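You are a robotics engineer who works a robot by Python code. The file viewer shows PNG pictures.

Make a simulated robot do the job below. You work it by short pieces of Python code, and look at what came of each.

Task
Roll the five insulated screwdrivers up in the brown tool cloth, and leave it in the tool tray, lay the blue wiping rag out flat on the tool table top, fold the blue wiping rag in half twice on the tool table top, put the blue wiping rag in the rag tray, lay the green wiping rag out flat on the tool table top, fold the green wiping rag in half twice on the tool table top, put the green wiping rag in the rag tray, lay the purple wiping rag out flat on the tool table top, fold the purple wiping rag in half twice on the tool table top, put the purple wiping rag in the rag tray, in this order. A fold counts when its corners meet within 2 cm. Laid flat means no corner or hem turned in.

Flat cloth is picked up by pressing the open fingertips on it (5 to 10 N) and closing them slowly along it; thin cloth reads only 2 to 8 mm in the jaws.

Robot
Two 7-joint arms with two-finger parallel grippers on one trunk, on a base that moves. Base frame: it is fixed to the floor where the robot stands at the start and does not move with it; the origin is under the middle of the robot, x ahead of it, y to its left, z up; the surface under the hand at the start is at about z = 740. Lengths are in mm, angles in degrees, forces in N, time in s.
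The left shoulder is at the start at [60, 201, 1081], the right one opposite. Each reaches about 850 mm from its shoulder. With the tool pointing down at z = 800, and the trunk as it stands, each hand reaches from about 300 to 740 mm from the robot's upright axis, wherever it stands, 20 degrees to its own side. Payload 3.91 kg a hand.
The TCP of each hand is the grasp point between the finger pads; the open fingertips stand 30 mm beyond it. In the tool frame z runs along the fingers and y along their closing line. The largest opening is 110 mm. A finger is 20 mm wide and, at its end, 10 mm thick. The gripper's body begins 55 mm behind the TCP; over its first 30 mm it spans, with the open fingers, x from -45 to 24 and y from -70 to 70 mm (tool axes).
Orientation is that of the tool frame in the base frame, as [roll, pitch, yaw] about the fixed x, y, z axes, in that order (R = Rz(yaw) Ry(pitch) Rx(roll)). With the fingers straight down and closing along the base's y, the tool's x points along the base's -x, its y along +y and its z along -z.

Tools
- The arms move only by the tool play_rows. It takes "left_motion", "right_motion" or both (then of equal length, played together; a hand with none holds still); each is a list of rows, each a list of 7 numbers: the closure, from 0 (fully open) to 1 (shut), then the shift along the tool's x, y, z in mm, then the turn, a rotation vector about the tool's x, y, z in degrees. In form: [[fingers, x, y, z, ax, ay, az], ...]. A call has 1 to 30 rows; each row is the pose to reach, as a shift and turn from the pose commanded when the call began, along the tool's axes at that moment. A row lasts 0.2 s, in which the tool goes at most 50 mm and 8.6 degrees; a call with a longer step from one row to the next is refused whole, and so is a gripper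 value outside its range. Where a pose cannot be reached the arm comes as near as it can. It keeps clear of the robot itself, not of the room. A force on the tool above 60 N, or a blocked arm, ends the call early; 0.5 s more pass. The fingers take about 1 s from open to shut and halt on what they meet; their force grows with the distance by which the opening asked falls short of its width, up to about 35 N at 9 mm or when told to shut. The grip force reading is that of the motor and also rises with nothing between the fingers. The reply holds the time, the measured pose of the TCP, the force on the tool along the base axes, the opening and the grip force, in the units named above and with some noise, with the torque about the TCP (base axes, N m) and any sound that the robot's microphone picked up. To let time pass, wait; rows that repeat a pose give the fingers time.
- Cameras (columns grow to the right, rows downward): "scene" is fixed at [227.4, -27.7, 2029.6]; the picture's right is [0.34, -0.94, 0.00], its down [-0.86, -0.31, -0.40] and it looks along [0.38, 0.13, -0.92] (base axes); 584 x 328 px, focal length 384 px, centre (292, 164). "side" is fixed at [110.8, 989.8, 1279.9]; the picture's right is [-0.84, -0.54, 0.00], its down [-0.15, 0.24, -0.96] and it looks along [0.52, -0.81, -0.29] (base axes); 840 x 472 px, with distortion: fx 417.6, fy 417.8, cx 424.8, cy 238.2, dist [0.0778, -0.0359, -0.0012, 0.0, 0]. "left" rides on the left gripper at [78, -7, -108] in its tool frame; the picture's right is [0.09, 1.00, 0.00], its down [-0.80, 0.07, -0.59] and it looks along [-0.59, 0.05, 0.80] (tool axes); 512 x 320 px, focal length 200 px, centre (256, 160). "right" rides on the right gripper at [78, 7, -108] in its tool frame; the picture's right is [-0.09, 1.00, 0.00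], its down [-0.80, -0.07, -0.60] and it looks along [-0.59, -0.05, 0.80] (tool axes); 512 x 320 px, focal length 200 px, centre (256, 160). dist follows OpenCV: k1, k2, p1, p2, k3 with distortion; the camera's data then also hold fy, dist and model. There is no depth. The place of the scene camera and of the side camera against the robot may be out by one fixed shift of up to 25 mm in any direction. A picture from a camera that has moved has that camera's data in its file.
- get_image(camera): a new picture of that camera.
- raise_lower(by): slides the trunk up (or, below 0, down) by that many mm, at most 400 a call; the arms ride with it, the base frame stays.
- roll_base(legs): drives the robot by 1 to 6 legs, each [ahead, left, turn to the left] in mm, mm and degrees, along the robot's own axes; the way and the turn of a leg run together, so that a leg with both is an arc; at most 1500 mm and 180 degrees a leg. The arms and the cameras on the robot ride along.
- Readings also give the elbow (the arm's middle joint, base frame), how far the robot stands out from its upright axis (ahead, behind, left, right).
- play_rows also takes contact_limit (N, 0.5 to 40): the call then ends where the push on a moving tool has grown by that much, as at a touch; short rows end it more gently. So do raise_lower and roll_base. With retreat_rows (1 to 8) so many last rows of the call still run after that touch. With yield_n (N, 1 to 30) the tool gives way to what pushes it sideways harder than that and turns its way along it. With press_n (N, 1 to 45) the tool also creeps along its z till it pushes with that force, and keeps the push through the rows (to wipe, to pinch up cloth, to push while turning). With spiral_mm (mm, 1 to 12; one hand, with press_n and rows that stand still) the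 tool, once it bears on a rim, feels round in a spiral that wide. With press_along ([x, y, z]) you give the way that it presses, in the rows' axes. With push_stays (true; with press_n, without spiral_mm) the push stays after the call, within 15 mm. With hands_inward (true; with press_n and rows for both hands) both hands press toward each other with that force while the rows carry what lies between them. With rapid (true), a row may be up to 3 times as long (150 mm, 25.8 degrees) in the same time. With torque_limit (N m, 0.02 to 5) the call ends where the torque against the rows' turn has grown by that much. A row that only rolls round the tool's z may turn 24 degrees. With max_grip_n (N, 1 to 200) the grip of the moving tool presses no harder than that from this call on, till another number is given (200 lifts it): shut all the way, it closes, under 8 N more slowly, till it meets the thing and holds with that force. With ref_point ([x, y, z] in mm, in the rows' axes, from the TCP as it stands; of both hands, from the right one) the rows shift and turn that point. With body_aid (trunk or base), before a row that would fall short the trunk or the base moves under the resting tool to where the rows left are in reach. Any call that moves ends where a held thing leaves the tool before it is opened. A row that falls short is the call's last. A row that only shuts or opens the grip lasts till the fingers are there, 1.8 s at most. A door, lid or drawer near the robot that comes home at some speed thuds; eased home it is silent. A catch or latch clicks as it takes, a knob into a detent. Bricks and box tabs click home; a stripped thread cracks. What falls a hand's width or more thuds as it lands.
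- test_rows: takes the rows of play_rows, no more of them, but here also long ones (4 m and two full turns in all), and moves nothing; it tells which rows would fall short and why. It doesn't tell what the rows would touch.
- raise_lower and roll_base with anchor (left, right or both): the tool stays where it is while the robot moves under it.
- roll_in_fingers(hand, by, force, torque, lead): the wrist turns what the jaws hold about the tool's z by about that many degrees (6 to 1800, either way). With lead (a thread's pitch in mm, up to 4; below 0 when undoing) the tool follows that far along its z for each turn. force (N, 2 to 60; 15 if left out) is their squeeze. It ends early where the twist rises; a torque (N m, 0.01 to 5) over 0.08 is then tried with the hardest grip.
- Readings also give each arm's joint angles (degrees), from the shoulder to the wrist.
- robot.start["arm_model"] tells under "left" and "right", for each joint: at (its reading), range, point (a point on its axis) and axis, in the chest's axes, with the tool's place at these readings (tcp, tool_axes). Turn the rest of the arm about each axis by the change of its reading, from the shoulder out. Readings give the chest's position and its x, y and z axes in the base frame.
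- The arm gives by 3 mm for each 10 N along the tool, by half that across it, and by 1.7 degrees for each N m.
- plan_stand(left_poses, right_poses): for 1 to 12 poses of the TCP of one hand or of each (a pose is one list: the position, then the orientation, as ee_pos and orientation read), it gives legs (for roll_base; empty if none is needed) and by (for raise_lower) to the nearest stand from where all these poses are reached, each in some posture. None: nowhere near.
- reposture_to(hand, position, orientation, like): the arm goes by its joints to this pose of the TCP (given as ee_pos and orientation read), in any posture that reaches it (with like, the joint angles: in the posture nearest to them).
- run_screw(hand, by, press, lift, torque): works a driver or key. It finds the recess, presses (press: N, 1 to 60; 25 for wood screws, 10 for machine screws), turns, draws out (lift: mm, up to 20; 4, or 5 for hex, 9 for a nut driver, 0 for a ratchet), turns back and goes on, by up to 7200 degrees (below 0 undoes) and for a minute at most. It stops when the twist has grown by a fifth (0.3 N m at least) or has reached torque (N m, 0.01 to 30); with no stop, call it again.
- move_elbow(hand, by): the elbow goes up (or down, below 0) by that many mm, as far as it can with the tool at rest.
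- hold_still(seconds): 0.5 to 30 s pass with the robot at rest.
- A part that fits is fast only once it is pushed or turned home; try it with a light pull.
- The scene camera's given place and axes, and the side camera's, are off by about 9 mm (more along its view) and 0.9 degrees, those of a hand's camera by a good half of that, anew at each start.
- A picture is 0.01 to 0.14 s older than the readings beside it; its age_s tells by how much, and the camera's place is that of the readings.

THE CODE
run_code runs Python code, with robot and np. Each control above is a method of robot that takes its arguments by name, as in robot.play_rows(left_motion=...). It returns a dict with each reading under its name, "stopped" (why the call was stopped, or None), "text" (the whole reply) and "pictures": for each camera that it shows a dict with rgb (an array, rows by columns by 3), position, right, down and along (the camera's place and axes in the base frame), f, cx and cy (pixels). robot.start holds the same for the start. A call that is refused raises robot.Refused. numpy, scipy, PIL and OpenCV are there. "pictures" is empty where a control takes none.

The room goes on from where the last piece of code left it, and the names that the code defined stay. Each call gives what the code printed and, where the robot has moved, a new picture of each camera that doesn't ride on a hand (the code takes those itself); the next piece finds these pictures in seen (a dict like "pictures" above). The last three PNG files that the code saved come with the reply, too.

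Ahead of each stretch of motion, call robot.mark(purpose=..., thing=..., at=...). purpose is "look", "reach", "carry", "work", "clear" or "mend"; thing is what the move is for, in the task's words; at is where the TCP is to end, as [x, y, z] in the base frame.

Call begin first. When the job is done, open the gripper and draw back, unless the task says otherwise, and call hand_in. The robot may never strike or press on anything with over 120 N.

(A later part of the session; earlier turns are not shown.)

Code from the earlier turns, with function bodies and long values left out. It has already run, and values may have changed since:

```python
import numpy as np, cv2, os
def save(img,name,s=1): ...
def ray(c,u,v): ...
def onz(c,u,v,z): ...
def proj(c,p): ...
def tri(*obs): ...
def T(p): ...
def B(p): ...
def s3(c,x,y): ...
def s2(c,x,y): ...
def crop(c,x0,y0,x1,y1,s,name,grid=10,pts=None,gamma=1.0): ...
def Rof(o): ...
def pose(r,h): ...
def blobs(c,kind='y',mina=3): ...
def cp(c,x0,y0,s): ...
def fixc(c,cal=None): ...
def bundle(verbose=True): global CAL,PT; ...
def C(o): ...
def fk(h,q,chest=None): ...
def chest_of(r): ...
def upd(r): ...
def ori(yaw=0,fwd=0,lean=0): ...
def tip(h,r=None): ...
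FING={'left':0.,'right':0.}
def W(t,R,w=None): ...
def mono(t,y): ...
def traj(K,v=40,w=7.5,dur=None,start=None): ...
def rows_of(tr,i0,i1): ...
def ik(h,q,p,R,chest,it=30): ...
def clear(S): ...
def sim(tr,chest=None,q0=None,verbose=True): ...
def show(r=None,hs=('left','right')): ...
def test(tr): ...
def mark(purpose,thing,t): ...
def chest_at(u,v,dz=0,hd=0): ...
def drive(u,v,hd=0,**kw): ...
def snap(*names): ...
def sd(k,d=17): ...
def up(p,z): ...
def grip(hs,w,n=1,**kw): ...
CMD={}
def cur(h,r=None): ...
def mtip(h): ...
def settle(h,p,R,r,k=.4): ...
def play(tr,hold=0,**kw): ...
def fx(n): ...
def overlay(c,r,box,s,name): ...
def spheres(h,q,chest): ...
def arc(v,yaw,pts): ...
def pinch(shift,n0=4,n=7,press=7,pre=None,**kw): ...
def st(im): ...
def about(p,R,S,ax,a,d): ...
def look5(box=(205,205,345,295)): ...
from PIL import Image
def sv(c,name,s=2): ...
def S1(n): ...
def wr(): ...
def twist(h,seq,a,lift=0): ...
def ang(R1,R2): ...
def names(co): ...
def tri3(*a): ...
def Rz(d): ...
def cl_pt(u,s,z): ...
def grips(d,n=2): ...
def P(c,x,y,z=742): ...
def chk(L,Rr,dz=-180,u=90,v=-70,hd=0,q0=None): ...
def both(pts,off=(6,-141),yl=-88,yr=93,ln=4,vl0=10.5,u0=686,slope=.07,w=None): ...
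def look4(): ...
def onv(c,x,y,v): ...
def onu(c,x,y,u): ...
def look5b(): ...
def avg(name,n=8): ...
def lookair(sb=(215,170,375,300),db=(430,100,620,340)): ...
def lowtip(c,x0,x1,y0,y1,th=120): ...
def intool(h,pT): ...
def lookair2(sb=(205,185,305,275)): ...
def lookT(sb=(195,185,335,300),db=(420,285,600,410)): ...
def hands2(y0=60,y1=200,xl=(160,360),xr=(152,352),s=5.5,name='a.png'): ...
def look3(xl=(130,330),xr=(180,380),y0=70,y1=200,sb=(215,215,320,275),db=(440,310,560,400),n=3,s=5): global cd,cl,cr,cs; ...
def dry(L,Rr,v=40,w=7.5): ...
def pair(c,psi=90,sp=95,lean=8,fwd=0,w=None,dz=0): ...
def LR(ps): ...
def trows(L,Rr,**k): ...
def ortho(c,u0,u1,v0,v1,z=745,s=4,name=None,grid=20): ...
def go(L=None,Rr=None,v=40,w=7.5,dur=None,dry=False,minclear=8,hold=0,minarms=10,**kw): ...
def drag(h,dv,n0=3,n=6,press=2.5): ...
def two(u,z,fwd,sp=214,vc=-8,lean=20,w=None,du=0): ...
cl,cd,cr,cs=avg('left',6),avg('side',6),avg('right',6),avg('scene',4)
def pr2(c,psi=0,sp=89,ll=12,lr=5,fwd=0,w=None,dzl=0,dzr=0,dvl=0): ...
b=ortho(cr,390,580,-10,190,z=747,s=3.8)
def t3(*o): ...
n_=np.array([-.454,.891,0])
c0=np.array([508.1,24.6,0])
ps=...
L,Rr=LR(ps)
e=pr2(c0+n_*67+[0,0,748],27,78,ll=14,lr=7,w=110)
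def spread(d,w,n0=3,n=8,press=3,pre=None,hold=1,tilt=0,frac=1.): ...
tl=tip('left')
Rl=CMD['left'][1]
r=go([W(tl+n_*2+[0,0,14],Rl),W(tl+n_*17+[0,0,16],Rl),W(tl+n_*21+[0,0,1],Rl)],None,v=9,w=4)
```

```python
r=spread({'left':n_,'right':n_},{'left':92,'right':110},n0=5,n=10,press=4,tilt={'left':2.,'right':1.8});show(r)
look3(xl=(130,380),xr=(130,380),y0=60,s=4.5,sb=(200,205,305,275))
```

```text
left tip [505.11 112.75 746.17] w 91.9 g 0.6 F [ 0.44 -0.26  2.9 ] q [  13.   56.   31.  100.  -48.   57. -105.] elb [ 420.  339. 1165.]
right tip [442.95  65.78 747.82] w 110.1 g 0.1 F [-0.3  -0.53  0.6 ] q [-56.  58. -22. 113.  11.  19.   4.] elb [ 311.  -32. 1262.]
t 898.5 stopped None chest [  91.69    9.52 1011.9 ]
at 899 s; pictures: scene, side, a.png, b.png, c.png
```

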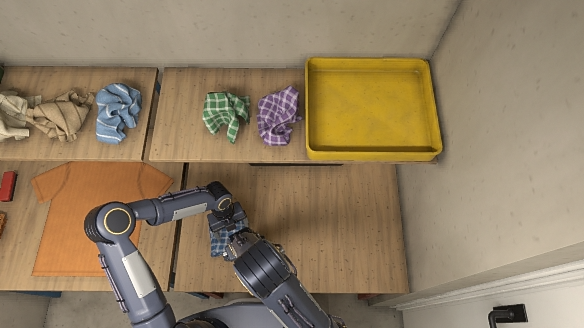

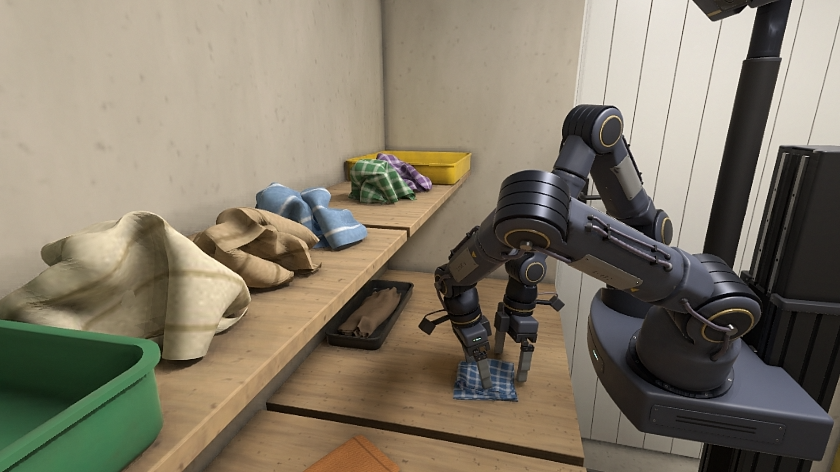

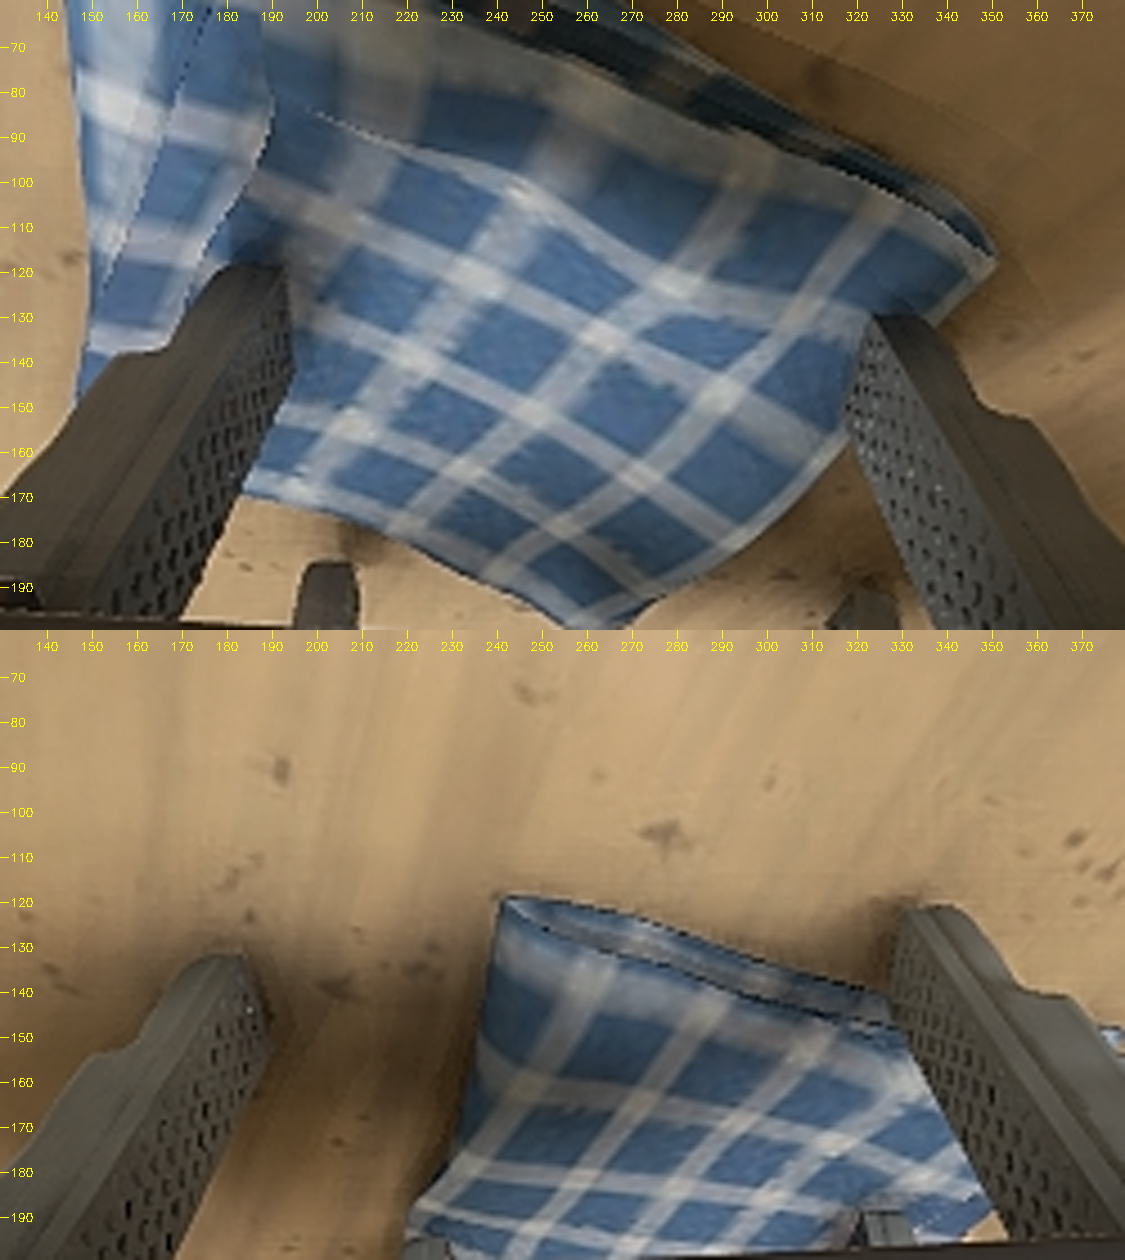

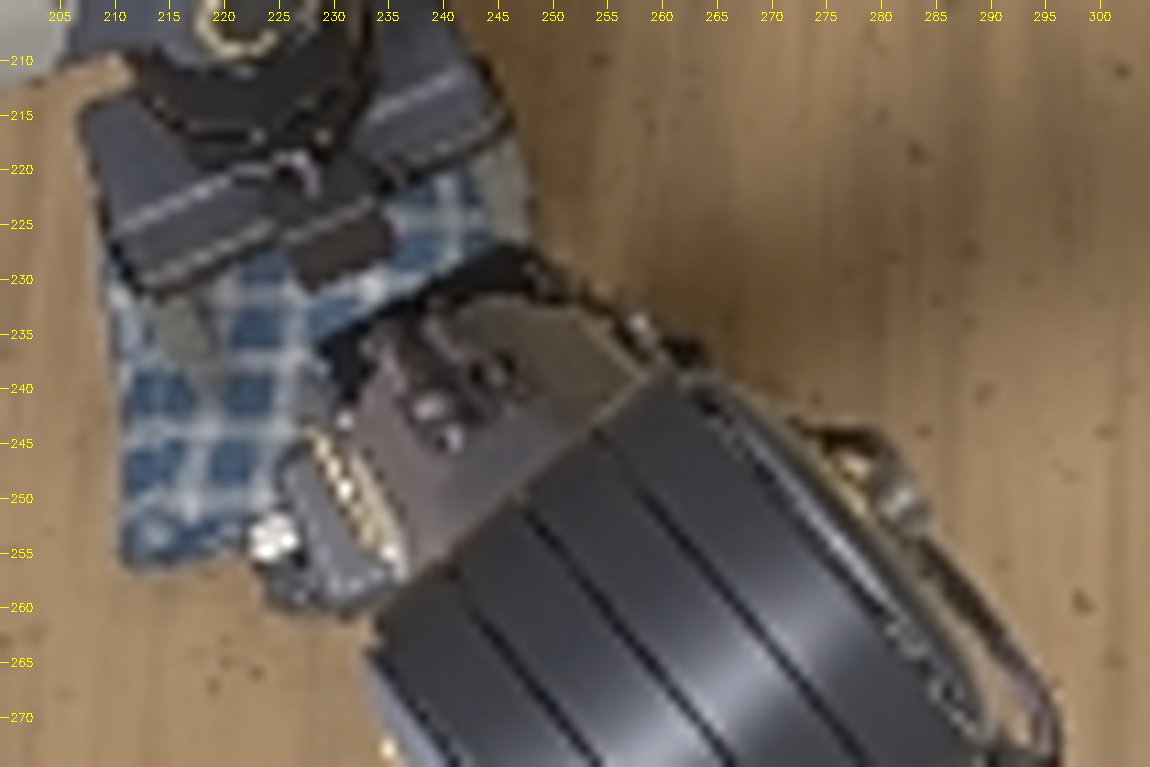

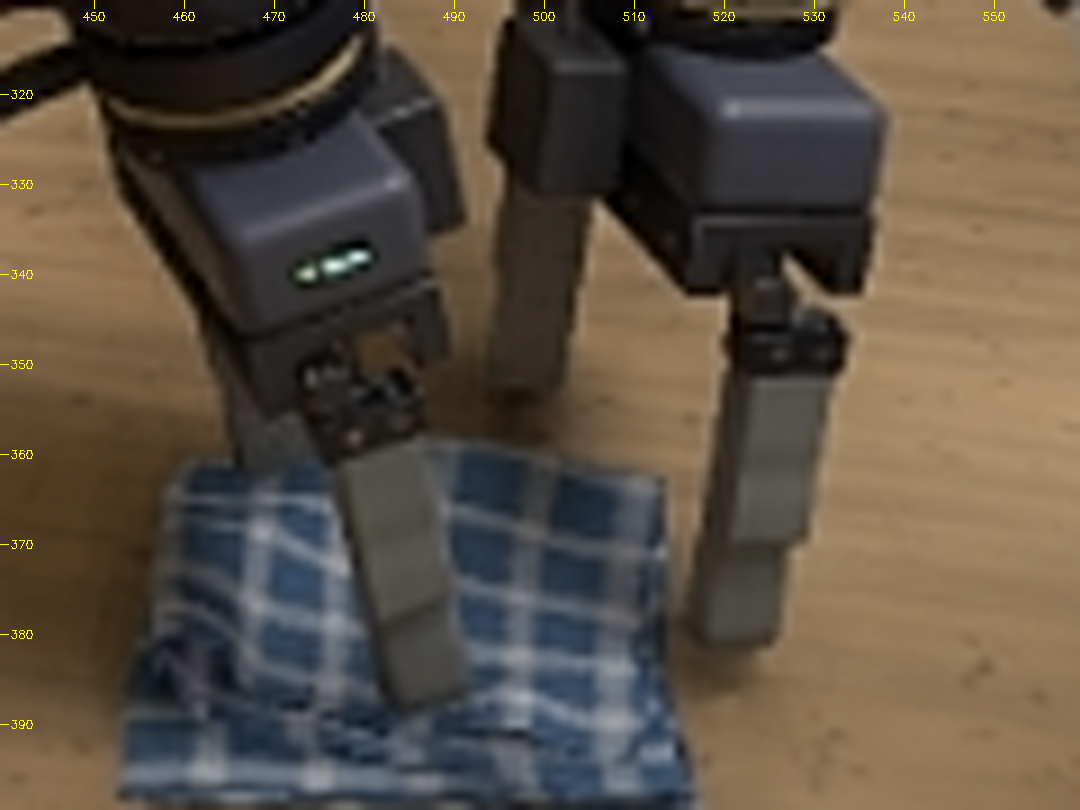

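```python
tl=tip('left');tr_=tip('right');Rl=CMD['left'][1];Rr_=CMD['right'][1]
a=pr2((490,110,830),8,130,ll=12,lr=5,w=(70,70))
L=[W(tl+[0,0,22],Rl,92),a[0]];Rr=[W(tr_+[0,0,22],Rr_,110),a[1]]
mark('clear','blue wiping rag',(490,110,860))
r=go(L,Rr,v=22,w=6);show(r)
look3(xl=(130,380),xr=(130,380),y0=60,s=4.5,sb=(195,205,300,275),db=(430,340,550,430))
a=ortho(cl,400,590,30,220,z=747,s=3.8);b=ortho(cr,400,590,30,220,z=747,s=3.8)
Image.fromarray(np.hstack([a,b])).save('b.png')
```

```text
sim left rows 6 clear (-7, 'wrist-shelf', 6) ikerr 0.2 q [  13.   52.   39.   89.  -45.   74. -128.] elbow [ 411.  338. 1184.]
 sim right rows 6 clear (87, 'body-table', 0) ikerr 0.2 q [-74.  53. -34. 107.  16.  39.  27.] elbow [ 225.  -18. 1291.]
 arms (34, 'body/body', 1)
Traceback (most recent call last):
  File "code301", line 5, in <module>
    r=go(L,Rr,v=22,w=6);show(r)
  File "code248", line 8, in go
    sim(tr);raise RuntimeError('clearance/reach')
            ^^^^^^^^^^^^^^^^^^^^^^^^^^^^^^^^^^^^^
RuntimeError: clearance/reach
at 899 s; pictures: none, as the robot has not moved
```

```python
a=pr2((478,112,805),8,116,ll=7,lr=5,w=(70,70))
L=[W(tl+[0,0,22],Rl,92),a[0]];Rr=[W(tr_+[0,0,22],Rr_,110),a[1]]
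dry(L,Rr,v=22,w=6)
mark('clear','blue wiping rag',(478,112,835))
r=go(L,Rr,v=22,w=6);show(r)
look3(xl=(130,380),xr=(130,380),y0=60,s=4.5,sb=(195,205,300,275),db=(430,340,550,430))
a=ortho(cl,400,590,30,220,z=747,s=3.8);b=ortho(cr,400,590,30,220,z=747,s=3.8)
Image.fromarray(np.hstack([a,b])).save('b.png')
```

```text
sim left rows 6 clear (28, 'wrist-shelf', 6) ikerr 0.3 q [  13.   50.   37.   99.  -50.   64. -122.] elbow [ 403.  342. 1193.]
 sim right rows 6 clear (87, 'body-table', 0) ikerr 0.2 q [-73.  56. -32. 107.  18.  35.  27.] elbow [ 232.   -4. 1280.]
 arms (34, 'body/body', 2)
left tip [535.87 117.36 804.34] w 69.7 g 0.2 F [-0.03 -0.09  0.  ] q [  12.   51.   36.   98.  -50.   64. -121.] elb [ 405.  337. 1194.]
right tip [419.55 102.74 803.73] w 70.2 g 0.0 F [ 0.44  0.05 -0.1 ] q [-73.  56. -31. 108.  17.  34.  27.] elb [ 236.   -7. 1282.]
t 900.3 stopped None chest [  91.63    9.65 1011.9 ]
at 900 s; pictures: scene, side, a.png, c.png, b.png
```

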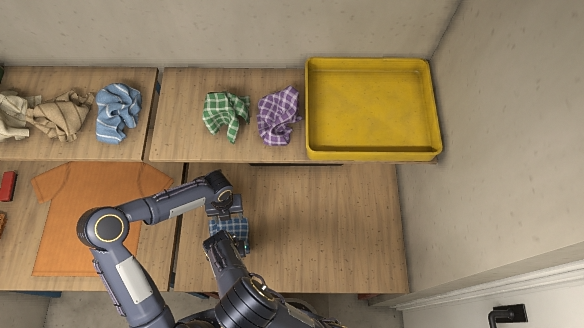

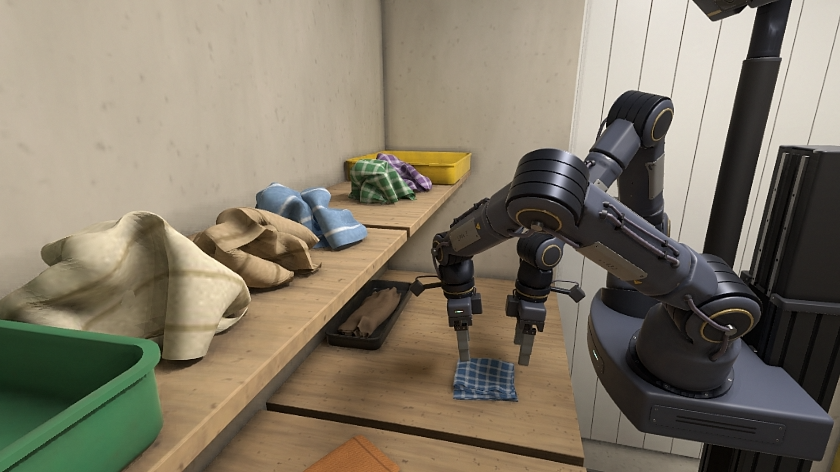

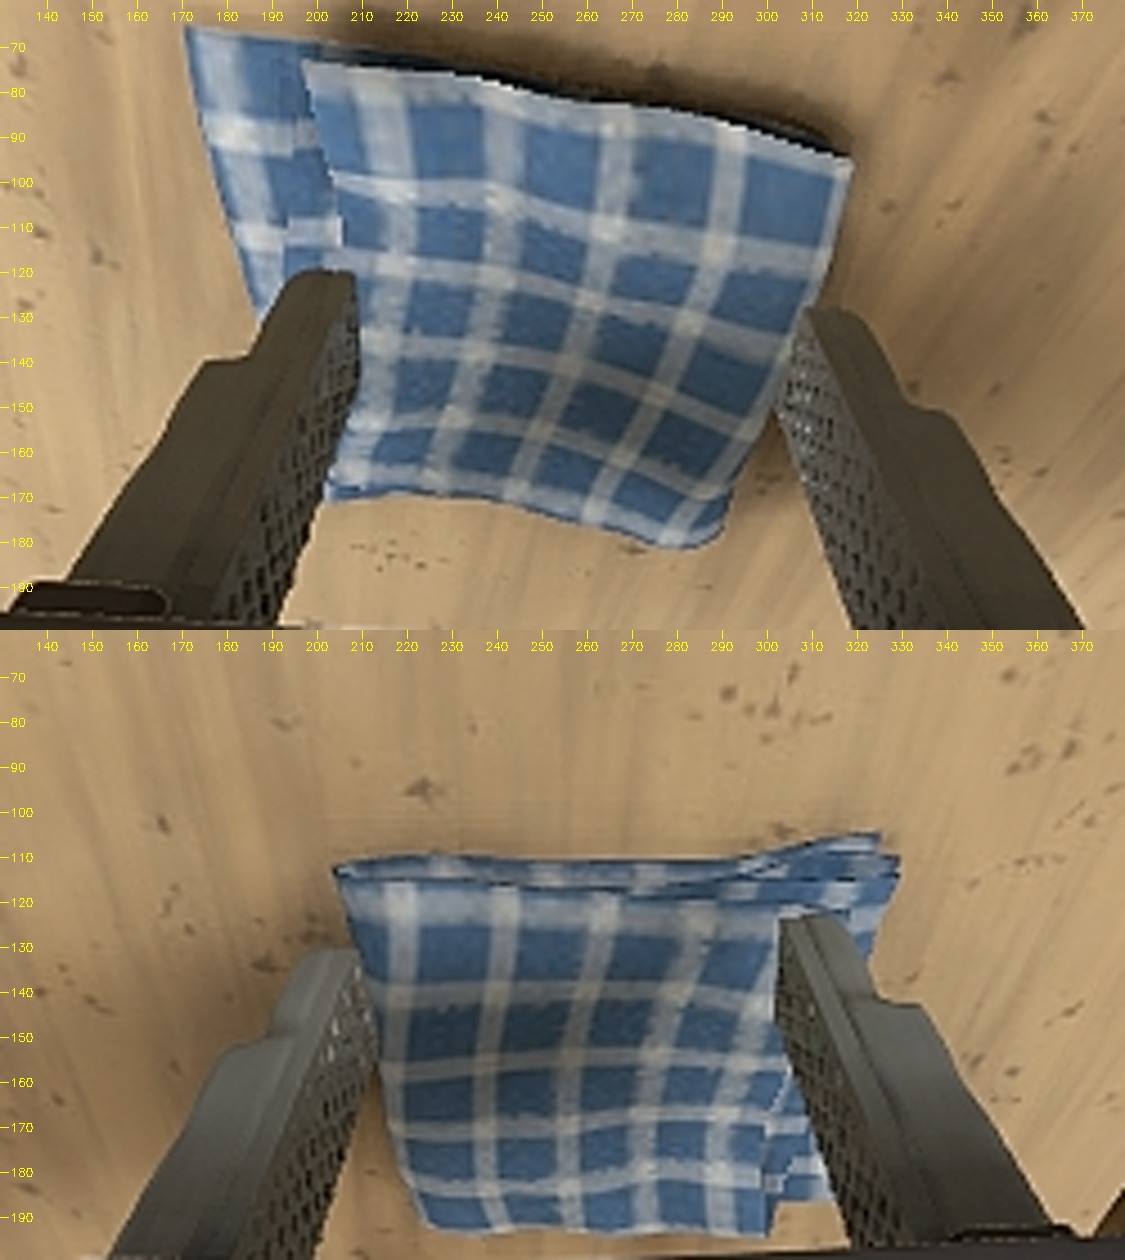

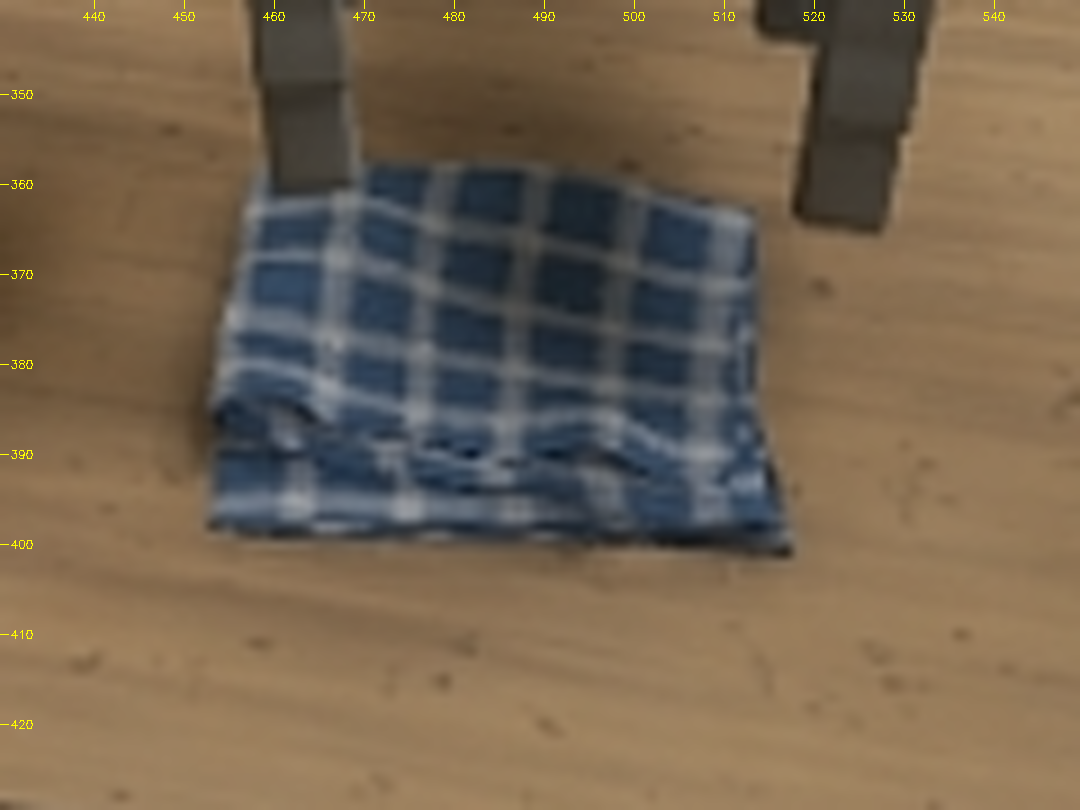

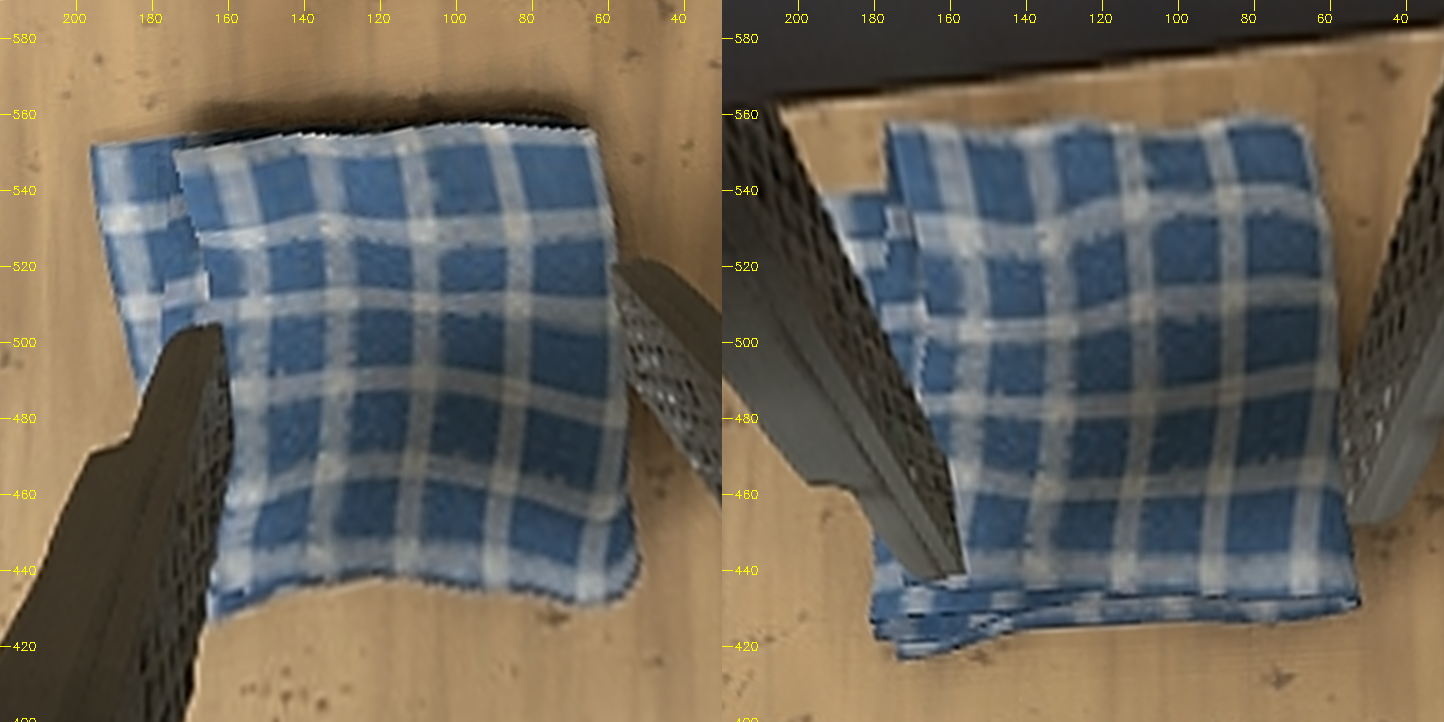

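```python
crop(cr,285,95,340,140,18,'a.png',grid=5);crop(cl,160,55,330,125,6.5,'b.png')
print('crease far',t3((cl,319,95),(cr,225,191.5)))
print('top far-front',t3((cl,196.5,73),(cr,300.5,193.5)),t3((cl,196.5,73),(cd,453,384.5)))
print('bottom far-front',t3((cl,170.5,66),(cd,452.5,398)))
print('crease near',t3((cr,203.5,112),(cd,513.5,363)))
for px in[(324,104.5),(329,109.5),(329,113.5),(318,121)]: print(px,P(cr,*px,742),P(cr,*px,748))
```

```text
crease far (array([556.1,  66. , 746.8]), [1.7, 1.7])
top far-front (array([551.3, 174.9, 750. ]), [0.8, 0.8]) (array([551.4, 173.1, 752.9]), [1.3, 1.3])
bottom far-front (array([547.4, 198.4, 740.4]), [0.8, 0.8])
crease near (array([431.1,  51.8, 746.3]), [0.4, 0.4])
(324, 104.5) [418.7 174.6 742. ] [415.9 172.1 748. ]
(329, 109.5) [423.9 181.3 742. ] [421.  178.7 748. ]
(329, 113.5) [428.5 182.7 742. ] [425.4 180.  748. ]
(318, 121) [438.  173.4 742. ] [434.5 171.  748. ]
at 900 s; pictures: a.png, b.png
```

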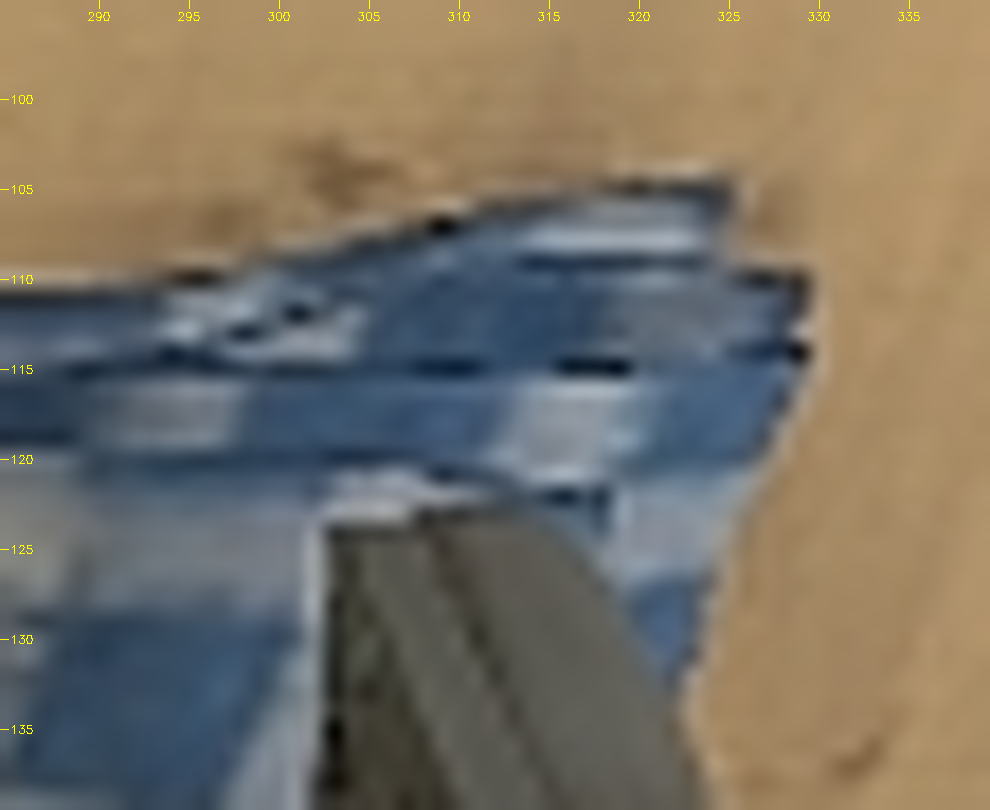

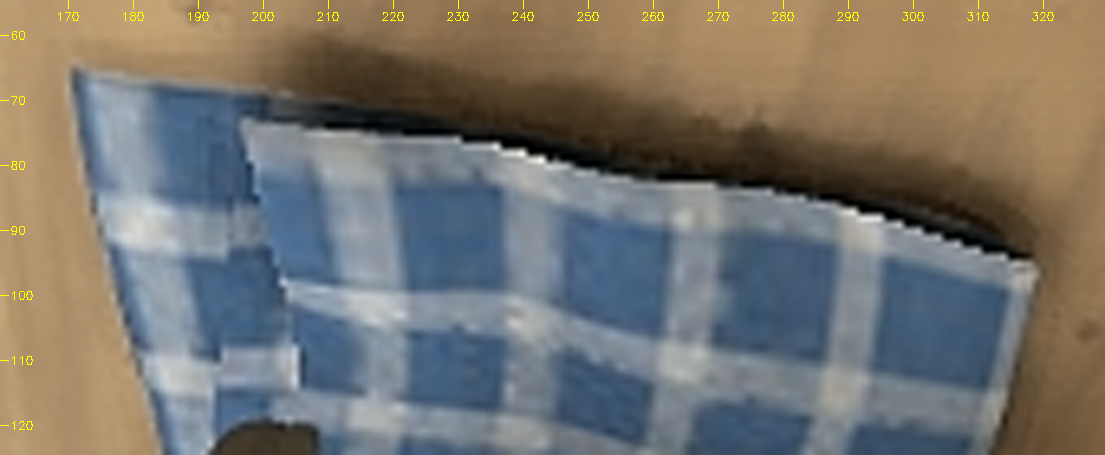

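```python
m=pr2((508,118,803),50,135,ll=4,lr=5,w=(20,30))
Lh=W((537,197,775),ori(-90,0,0),0);Rh=W((536,46,778),ori(90,0,4),16)
Ld=W((537,197,748),ori(-90,0,0),0);Rd=W((536,48,746),ori(90,0,4),16)
L=[m[0],Lh,Ld];Rr=[m[1],Rh,Rd]
dry(L,Rr,v=30,w=7.5)
dry(L+[Ld],Rr+[W((536,88,749),ori(90,0,4),16)],v=30,w=7.5)
```

```text
sim left rows 15 clear (27, 'wrist-shelf', 3) ikerr 0.3 q [ 10.  45.  14. 107. -50.  41. -48.] elbow [ 386.  332. 1220.]
 sim right rows 15 clear (64, 'wrist-shelf', 12) ikerr 0.3 q [-33.  60.  -9.  94. -12.  35. -51.] elbow [ 395.  -99. 1226.]
 arms (56, 'body/body', 2)
 sim left rows 17 clear (27, 'wrist-shelf', 3) ikerr 0.3 q [ 10.  45.  14. 107. -50.  41. -48.] elbow [ 386.  332. 1220.]
 sim right rows 17 clear (63, 'wrist-shelf', 13) ikerr 0.3 q [-37.  63.  -8.  88. -11.  38. -48.] elbow [ 392.  -74. 1218.]
 arms (29, 'wrist/wrist', 17)
at 900 s; pictures: none, as the robot has not moved
```

```python
mark('work','blue wiping rag',(536,48,776))
r=go(L,Rr,v=30,w=7.5);show(r)
r=upd(robot.play_rows(left_motion=[[1.,0,0,0,0,0,0]]*4,press_n=5,push_stays=True));show(r);CMD['left']=cur('left',r)
look3(xl=(150,360),xr=(150,360),y0=80,s=5,sb=(195,205,300,275),db=(430,340,550,430))
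```

```text
left tip [537.72 196.96 747.9 ] w 0.0 g 27.3 F [0.36 0.72 0.6 ] q [  9.  46.  14. 106. -50.  41. -48.] elb [ 387.  328. 1220.]
right tip [536.8   46.82 746.77] w 16.5 g 0.0 F [-0.71  0.68 -0.8 ] q [-33.  59.  -9.  94. -11.  35. -52.] elb [ 392. -101. 1227.]
t 904.3 stopped None chest [  91.92    9.55 1011.4 ]
left tip [536.71 197.11 742.  ] w 0.0 g 27.2 F [-1.41 -0.98  5.9 ] q [  9.  46.  13. 106. -50.  40. -48.] elb [ 388.  328. 1217.]
right tip [536.7   46.66 746.97] w 16.5 g 0.1 F [-0.1  -0.28 -0.5 ] q [-33.  59.  -9.  94. -11.  35. -52.] elb [ 393.  -99. 1229.]
t 905.3 stopped None chest [  91.66    9.43 1011.6 ]
at 905 s; pictures: scene, side, a.png, b.png, c.png
```

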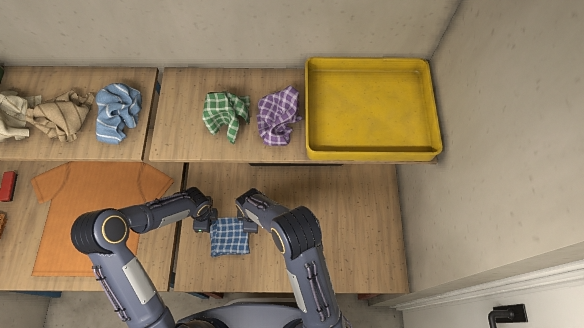

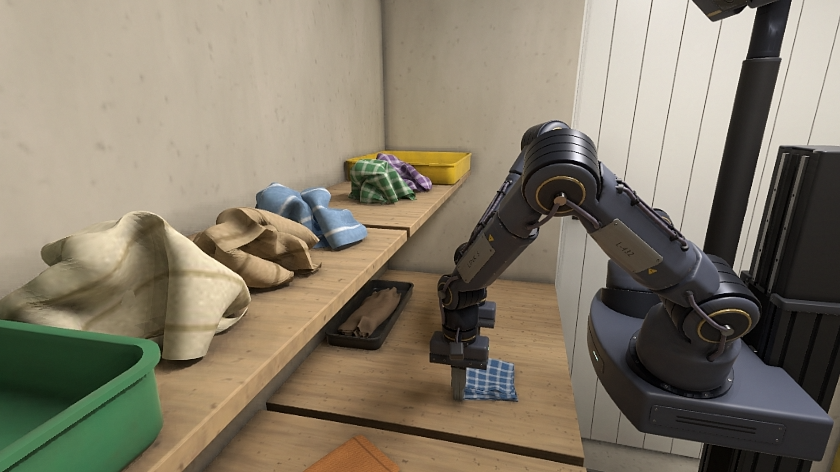

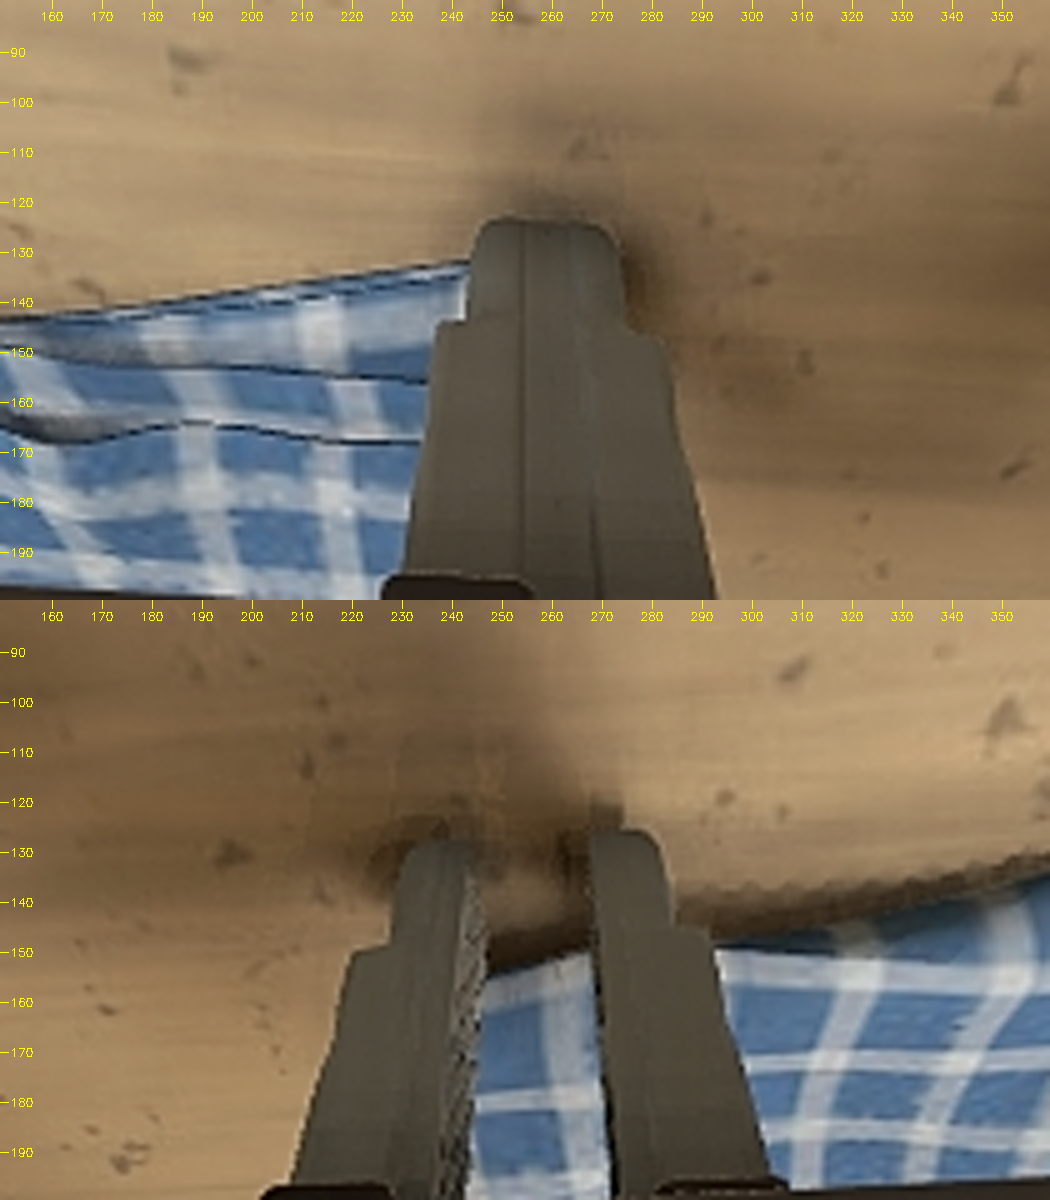

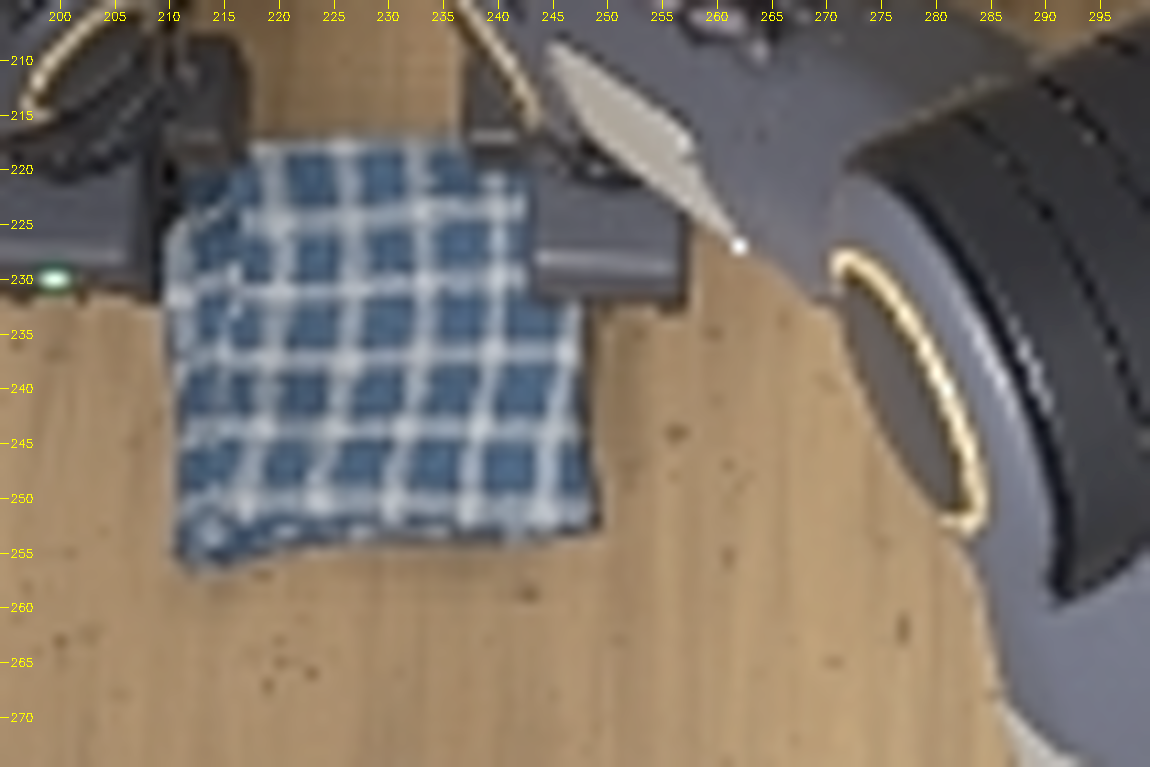

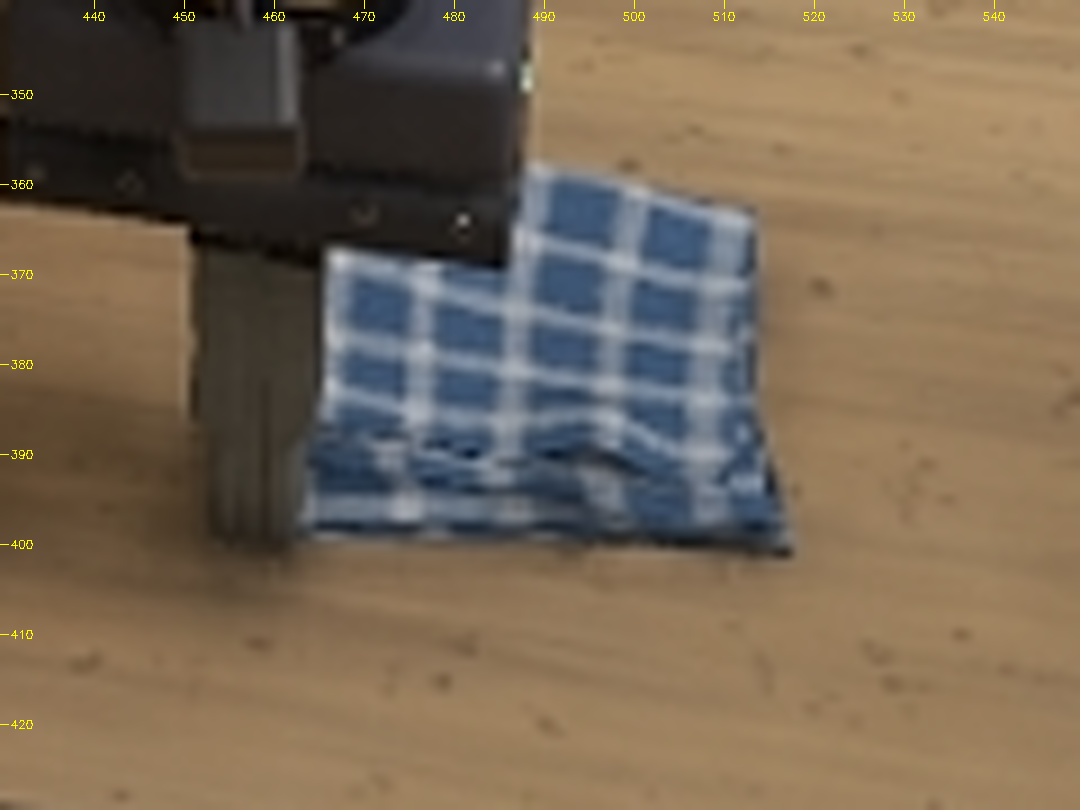

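```python
Rp=ori(90,0,4)
r=go(None,[W((536,55,746),Rp,16),W((535.5,62,750),Rp,16),W((535,70,754),Rp,16),W((534,78,755),Rp,16)],v=5,w=3);show(r)
look3(xl=(120,330),xr=(180,390),y0=80,s=5,sb=(195,205,300,275),db=(430,340,550,430))
```

```text
left tip [536.46 197.25 742.  ] w 0.0 g 27.4 F [-1.14  0.09  4.6 ] q [  9.  46.  13. 106. -50.  40. -48.] elb [ 389.  330. 1215.]
right tip [535.14  77.66 756.37] w 16.5 g 0.2 F [ 0.34 -0.54 -0.9 ] q [-36.  61.  -8.  90. -10.  38. -49.] elb [ 389.  -77. 1227.]
t 907.1 stopped None chest [  91.69    9.52 1011.4 ]
at 907 s; pictures: scene, side, a.png, b.png, c.png
```

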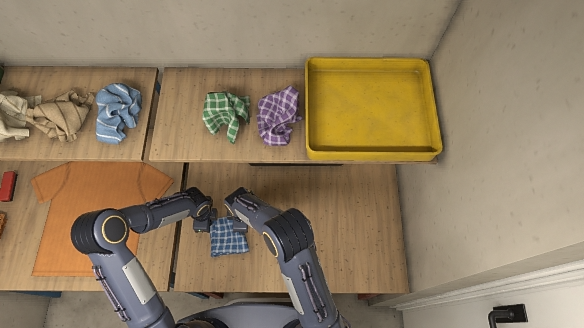

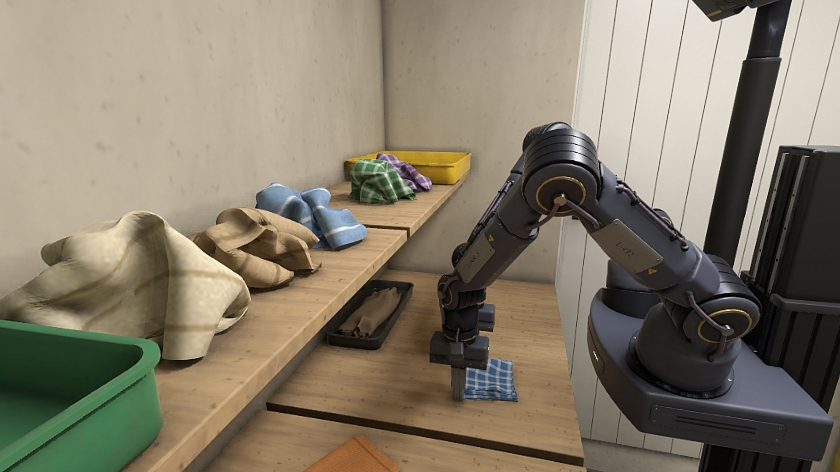

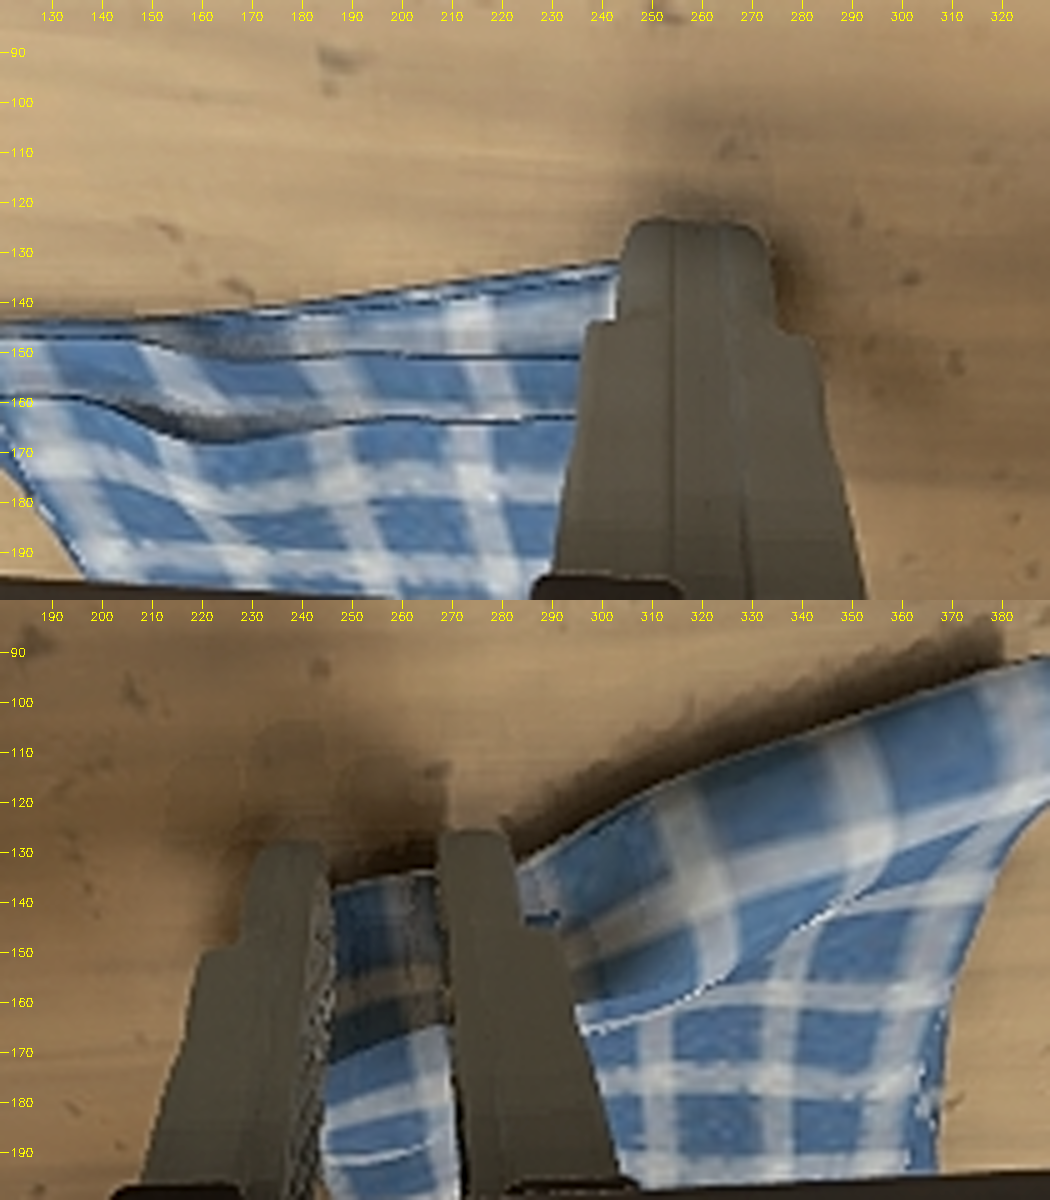

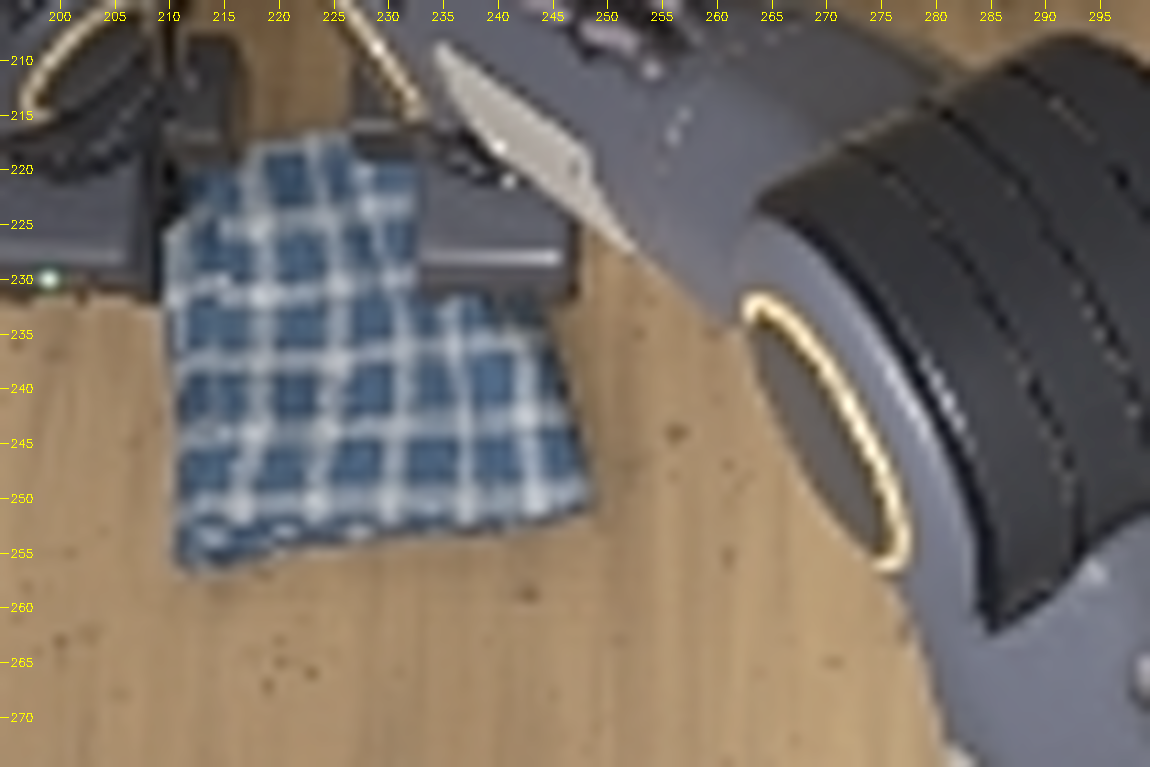

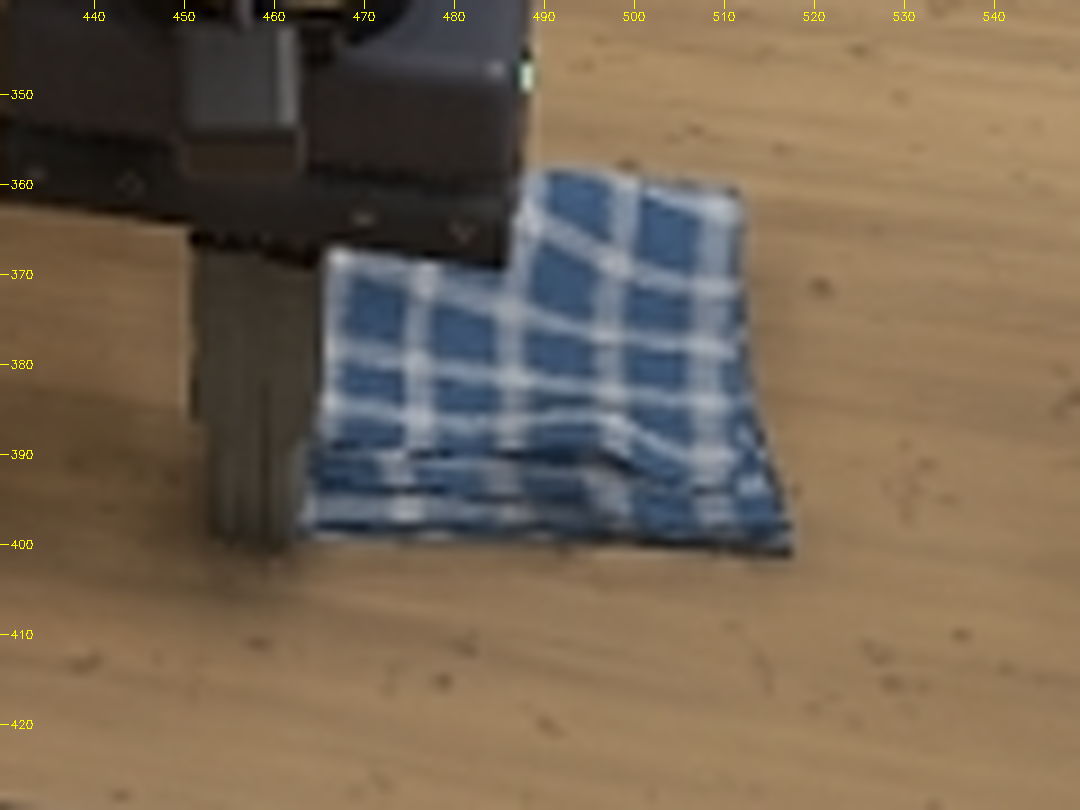

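```python
r=go(None,[W((534,85,755),Rp,16),W((534,91,752),Rp,16),W((534,93,749),Rp,16)],v=4,w=3);show(r)
r=upd(robot.play_rows(right_motion=[[FING['right'],0,0,0,0,0,0]]*4,press_n=5));show(r);CMD['right']=cur('right',r)
look3(xl=(120,330),xr=(180,390),y0=80,s=5,sb=(195,205,300,275),db=(430,340,550,430))
```

```text
left tip [536.55 197.22 742.  ] w 0.0 g 27.4 F [-0.79 -0.14  5.1 ] q [  9.  46.  13. 106. -50.  40. -48.] elb [ 389.  330. 1215.]
right tip [535.28  93.85 751.07] w 16.4 g 0.2 F [-0.54 -0.02  1.5 ] q [-38.  63.  -8.  88. -10.  39. -48.] elb [ 389.  -70. 1215.]
t 908.7 stopped None chest [  91.82    9.58 1011.4 ]
left tip [536.55 197.22 742.  ] w 0.0 g 27.6 F [-0.08  0.67  4.5 ] q [  9.  46.  13. 106. -50.  40. -48.] elb [ 389.  330. 1215.]
right tip [535.14  94.96 745.37] w 16.4 g 0.0 F [0.01 0.32 0.4 ] q [-37.  64.  -8.  88. -10.  38. -48.] elb [ 390.  -71. 1214.]
t 909.8 stopped None chest [  91.82    9.58 1011.4 ]
at 910 s; pictures: scene, side, a.png, b.png, c.png
```

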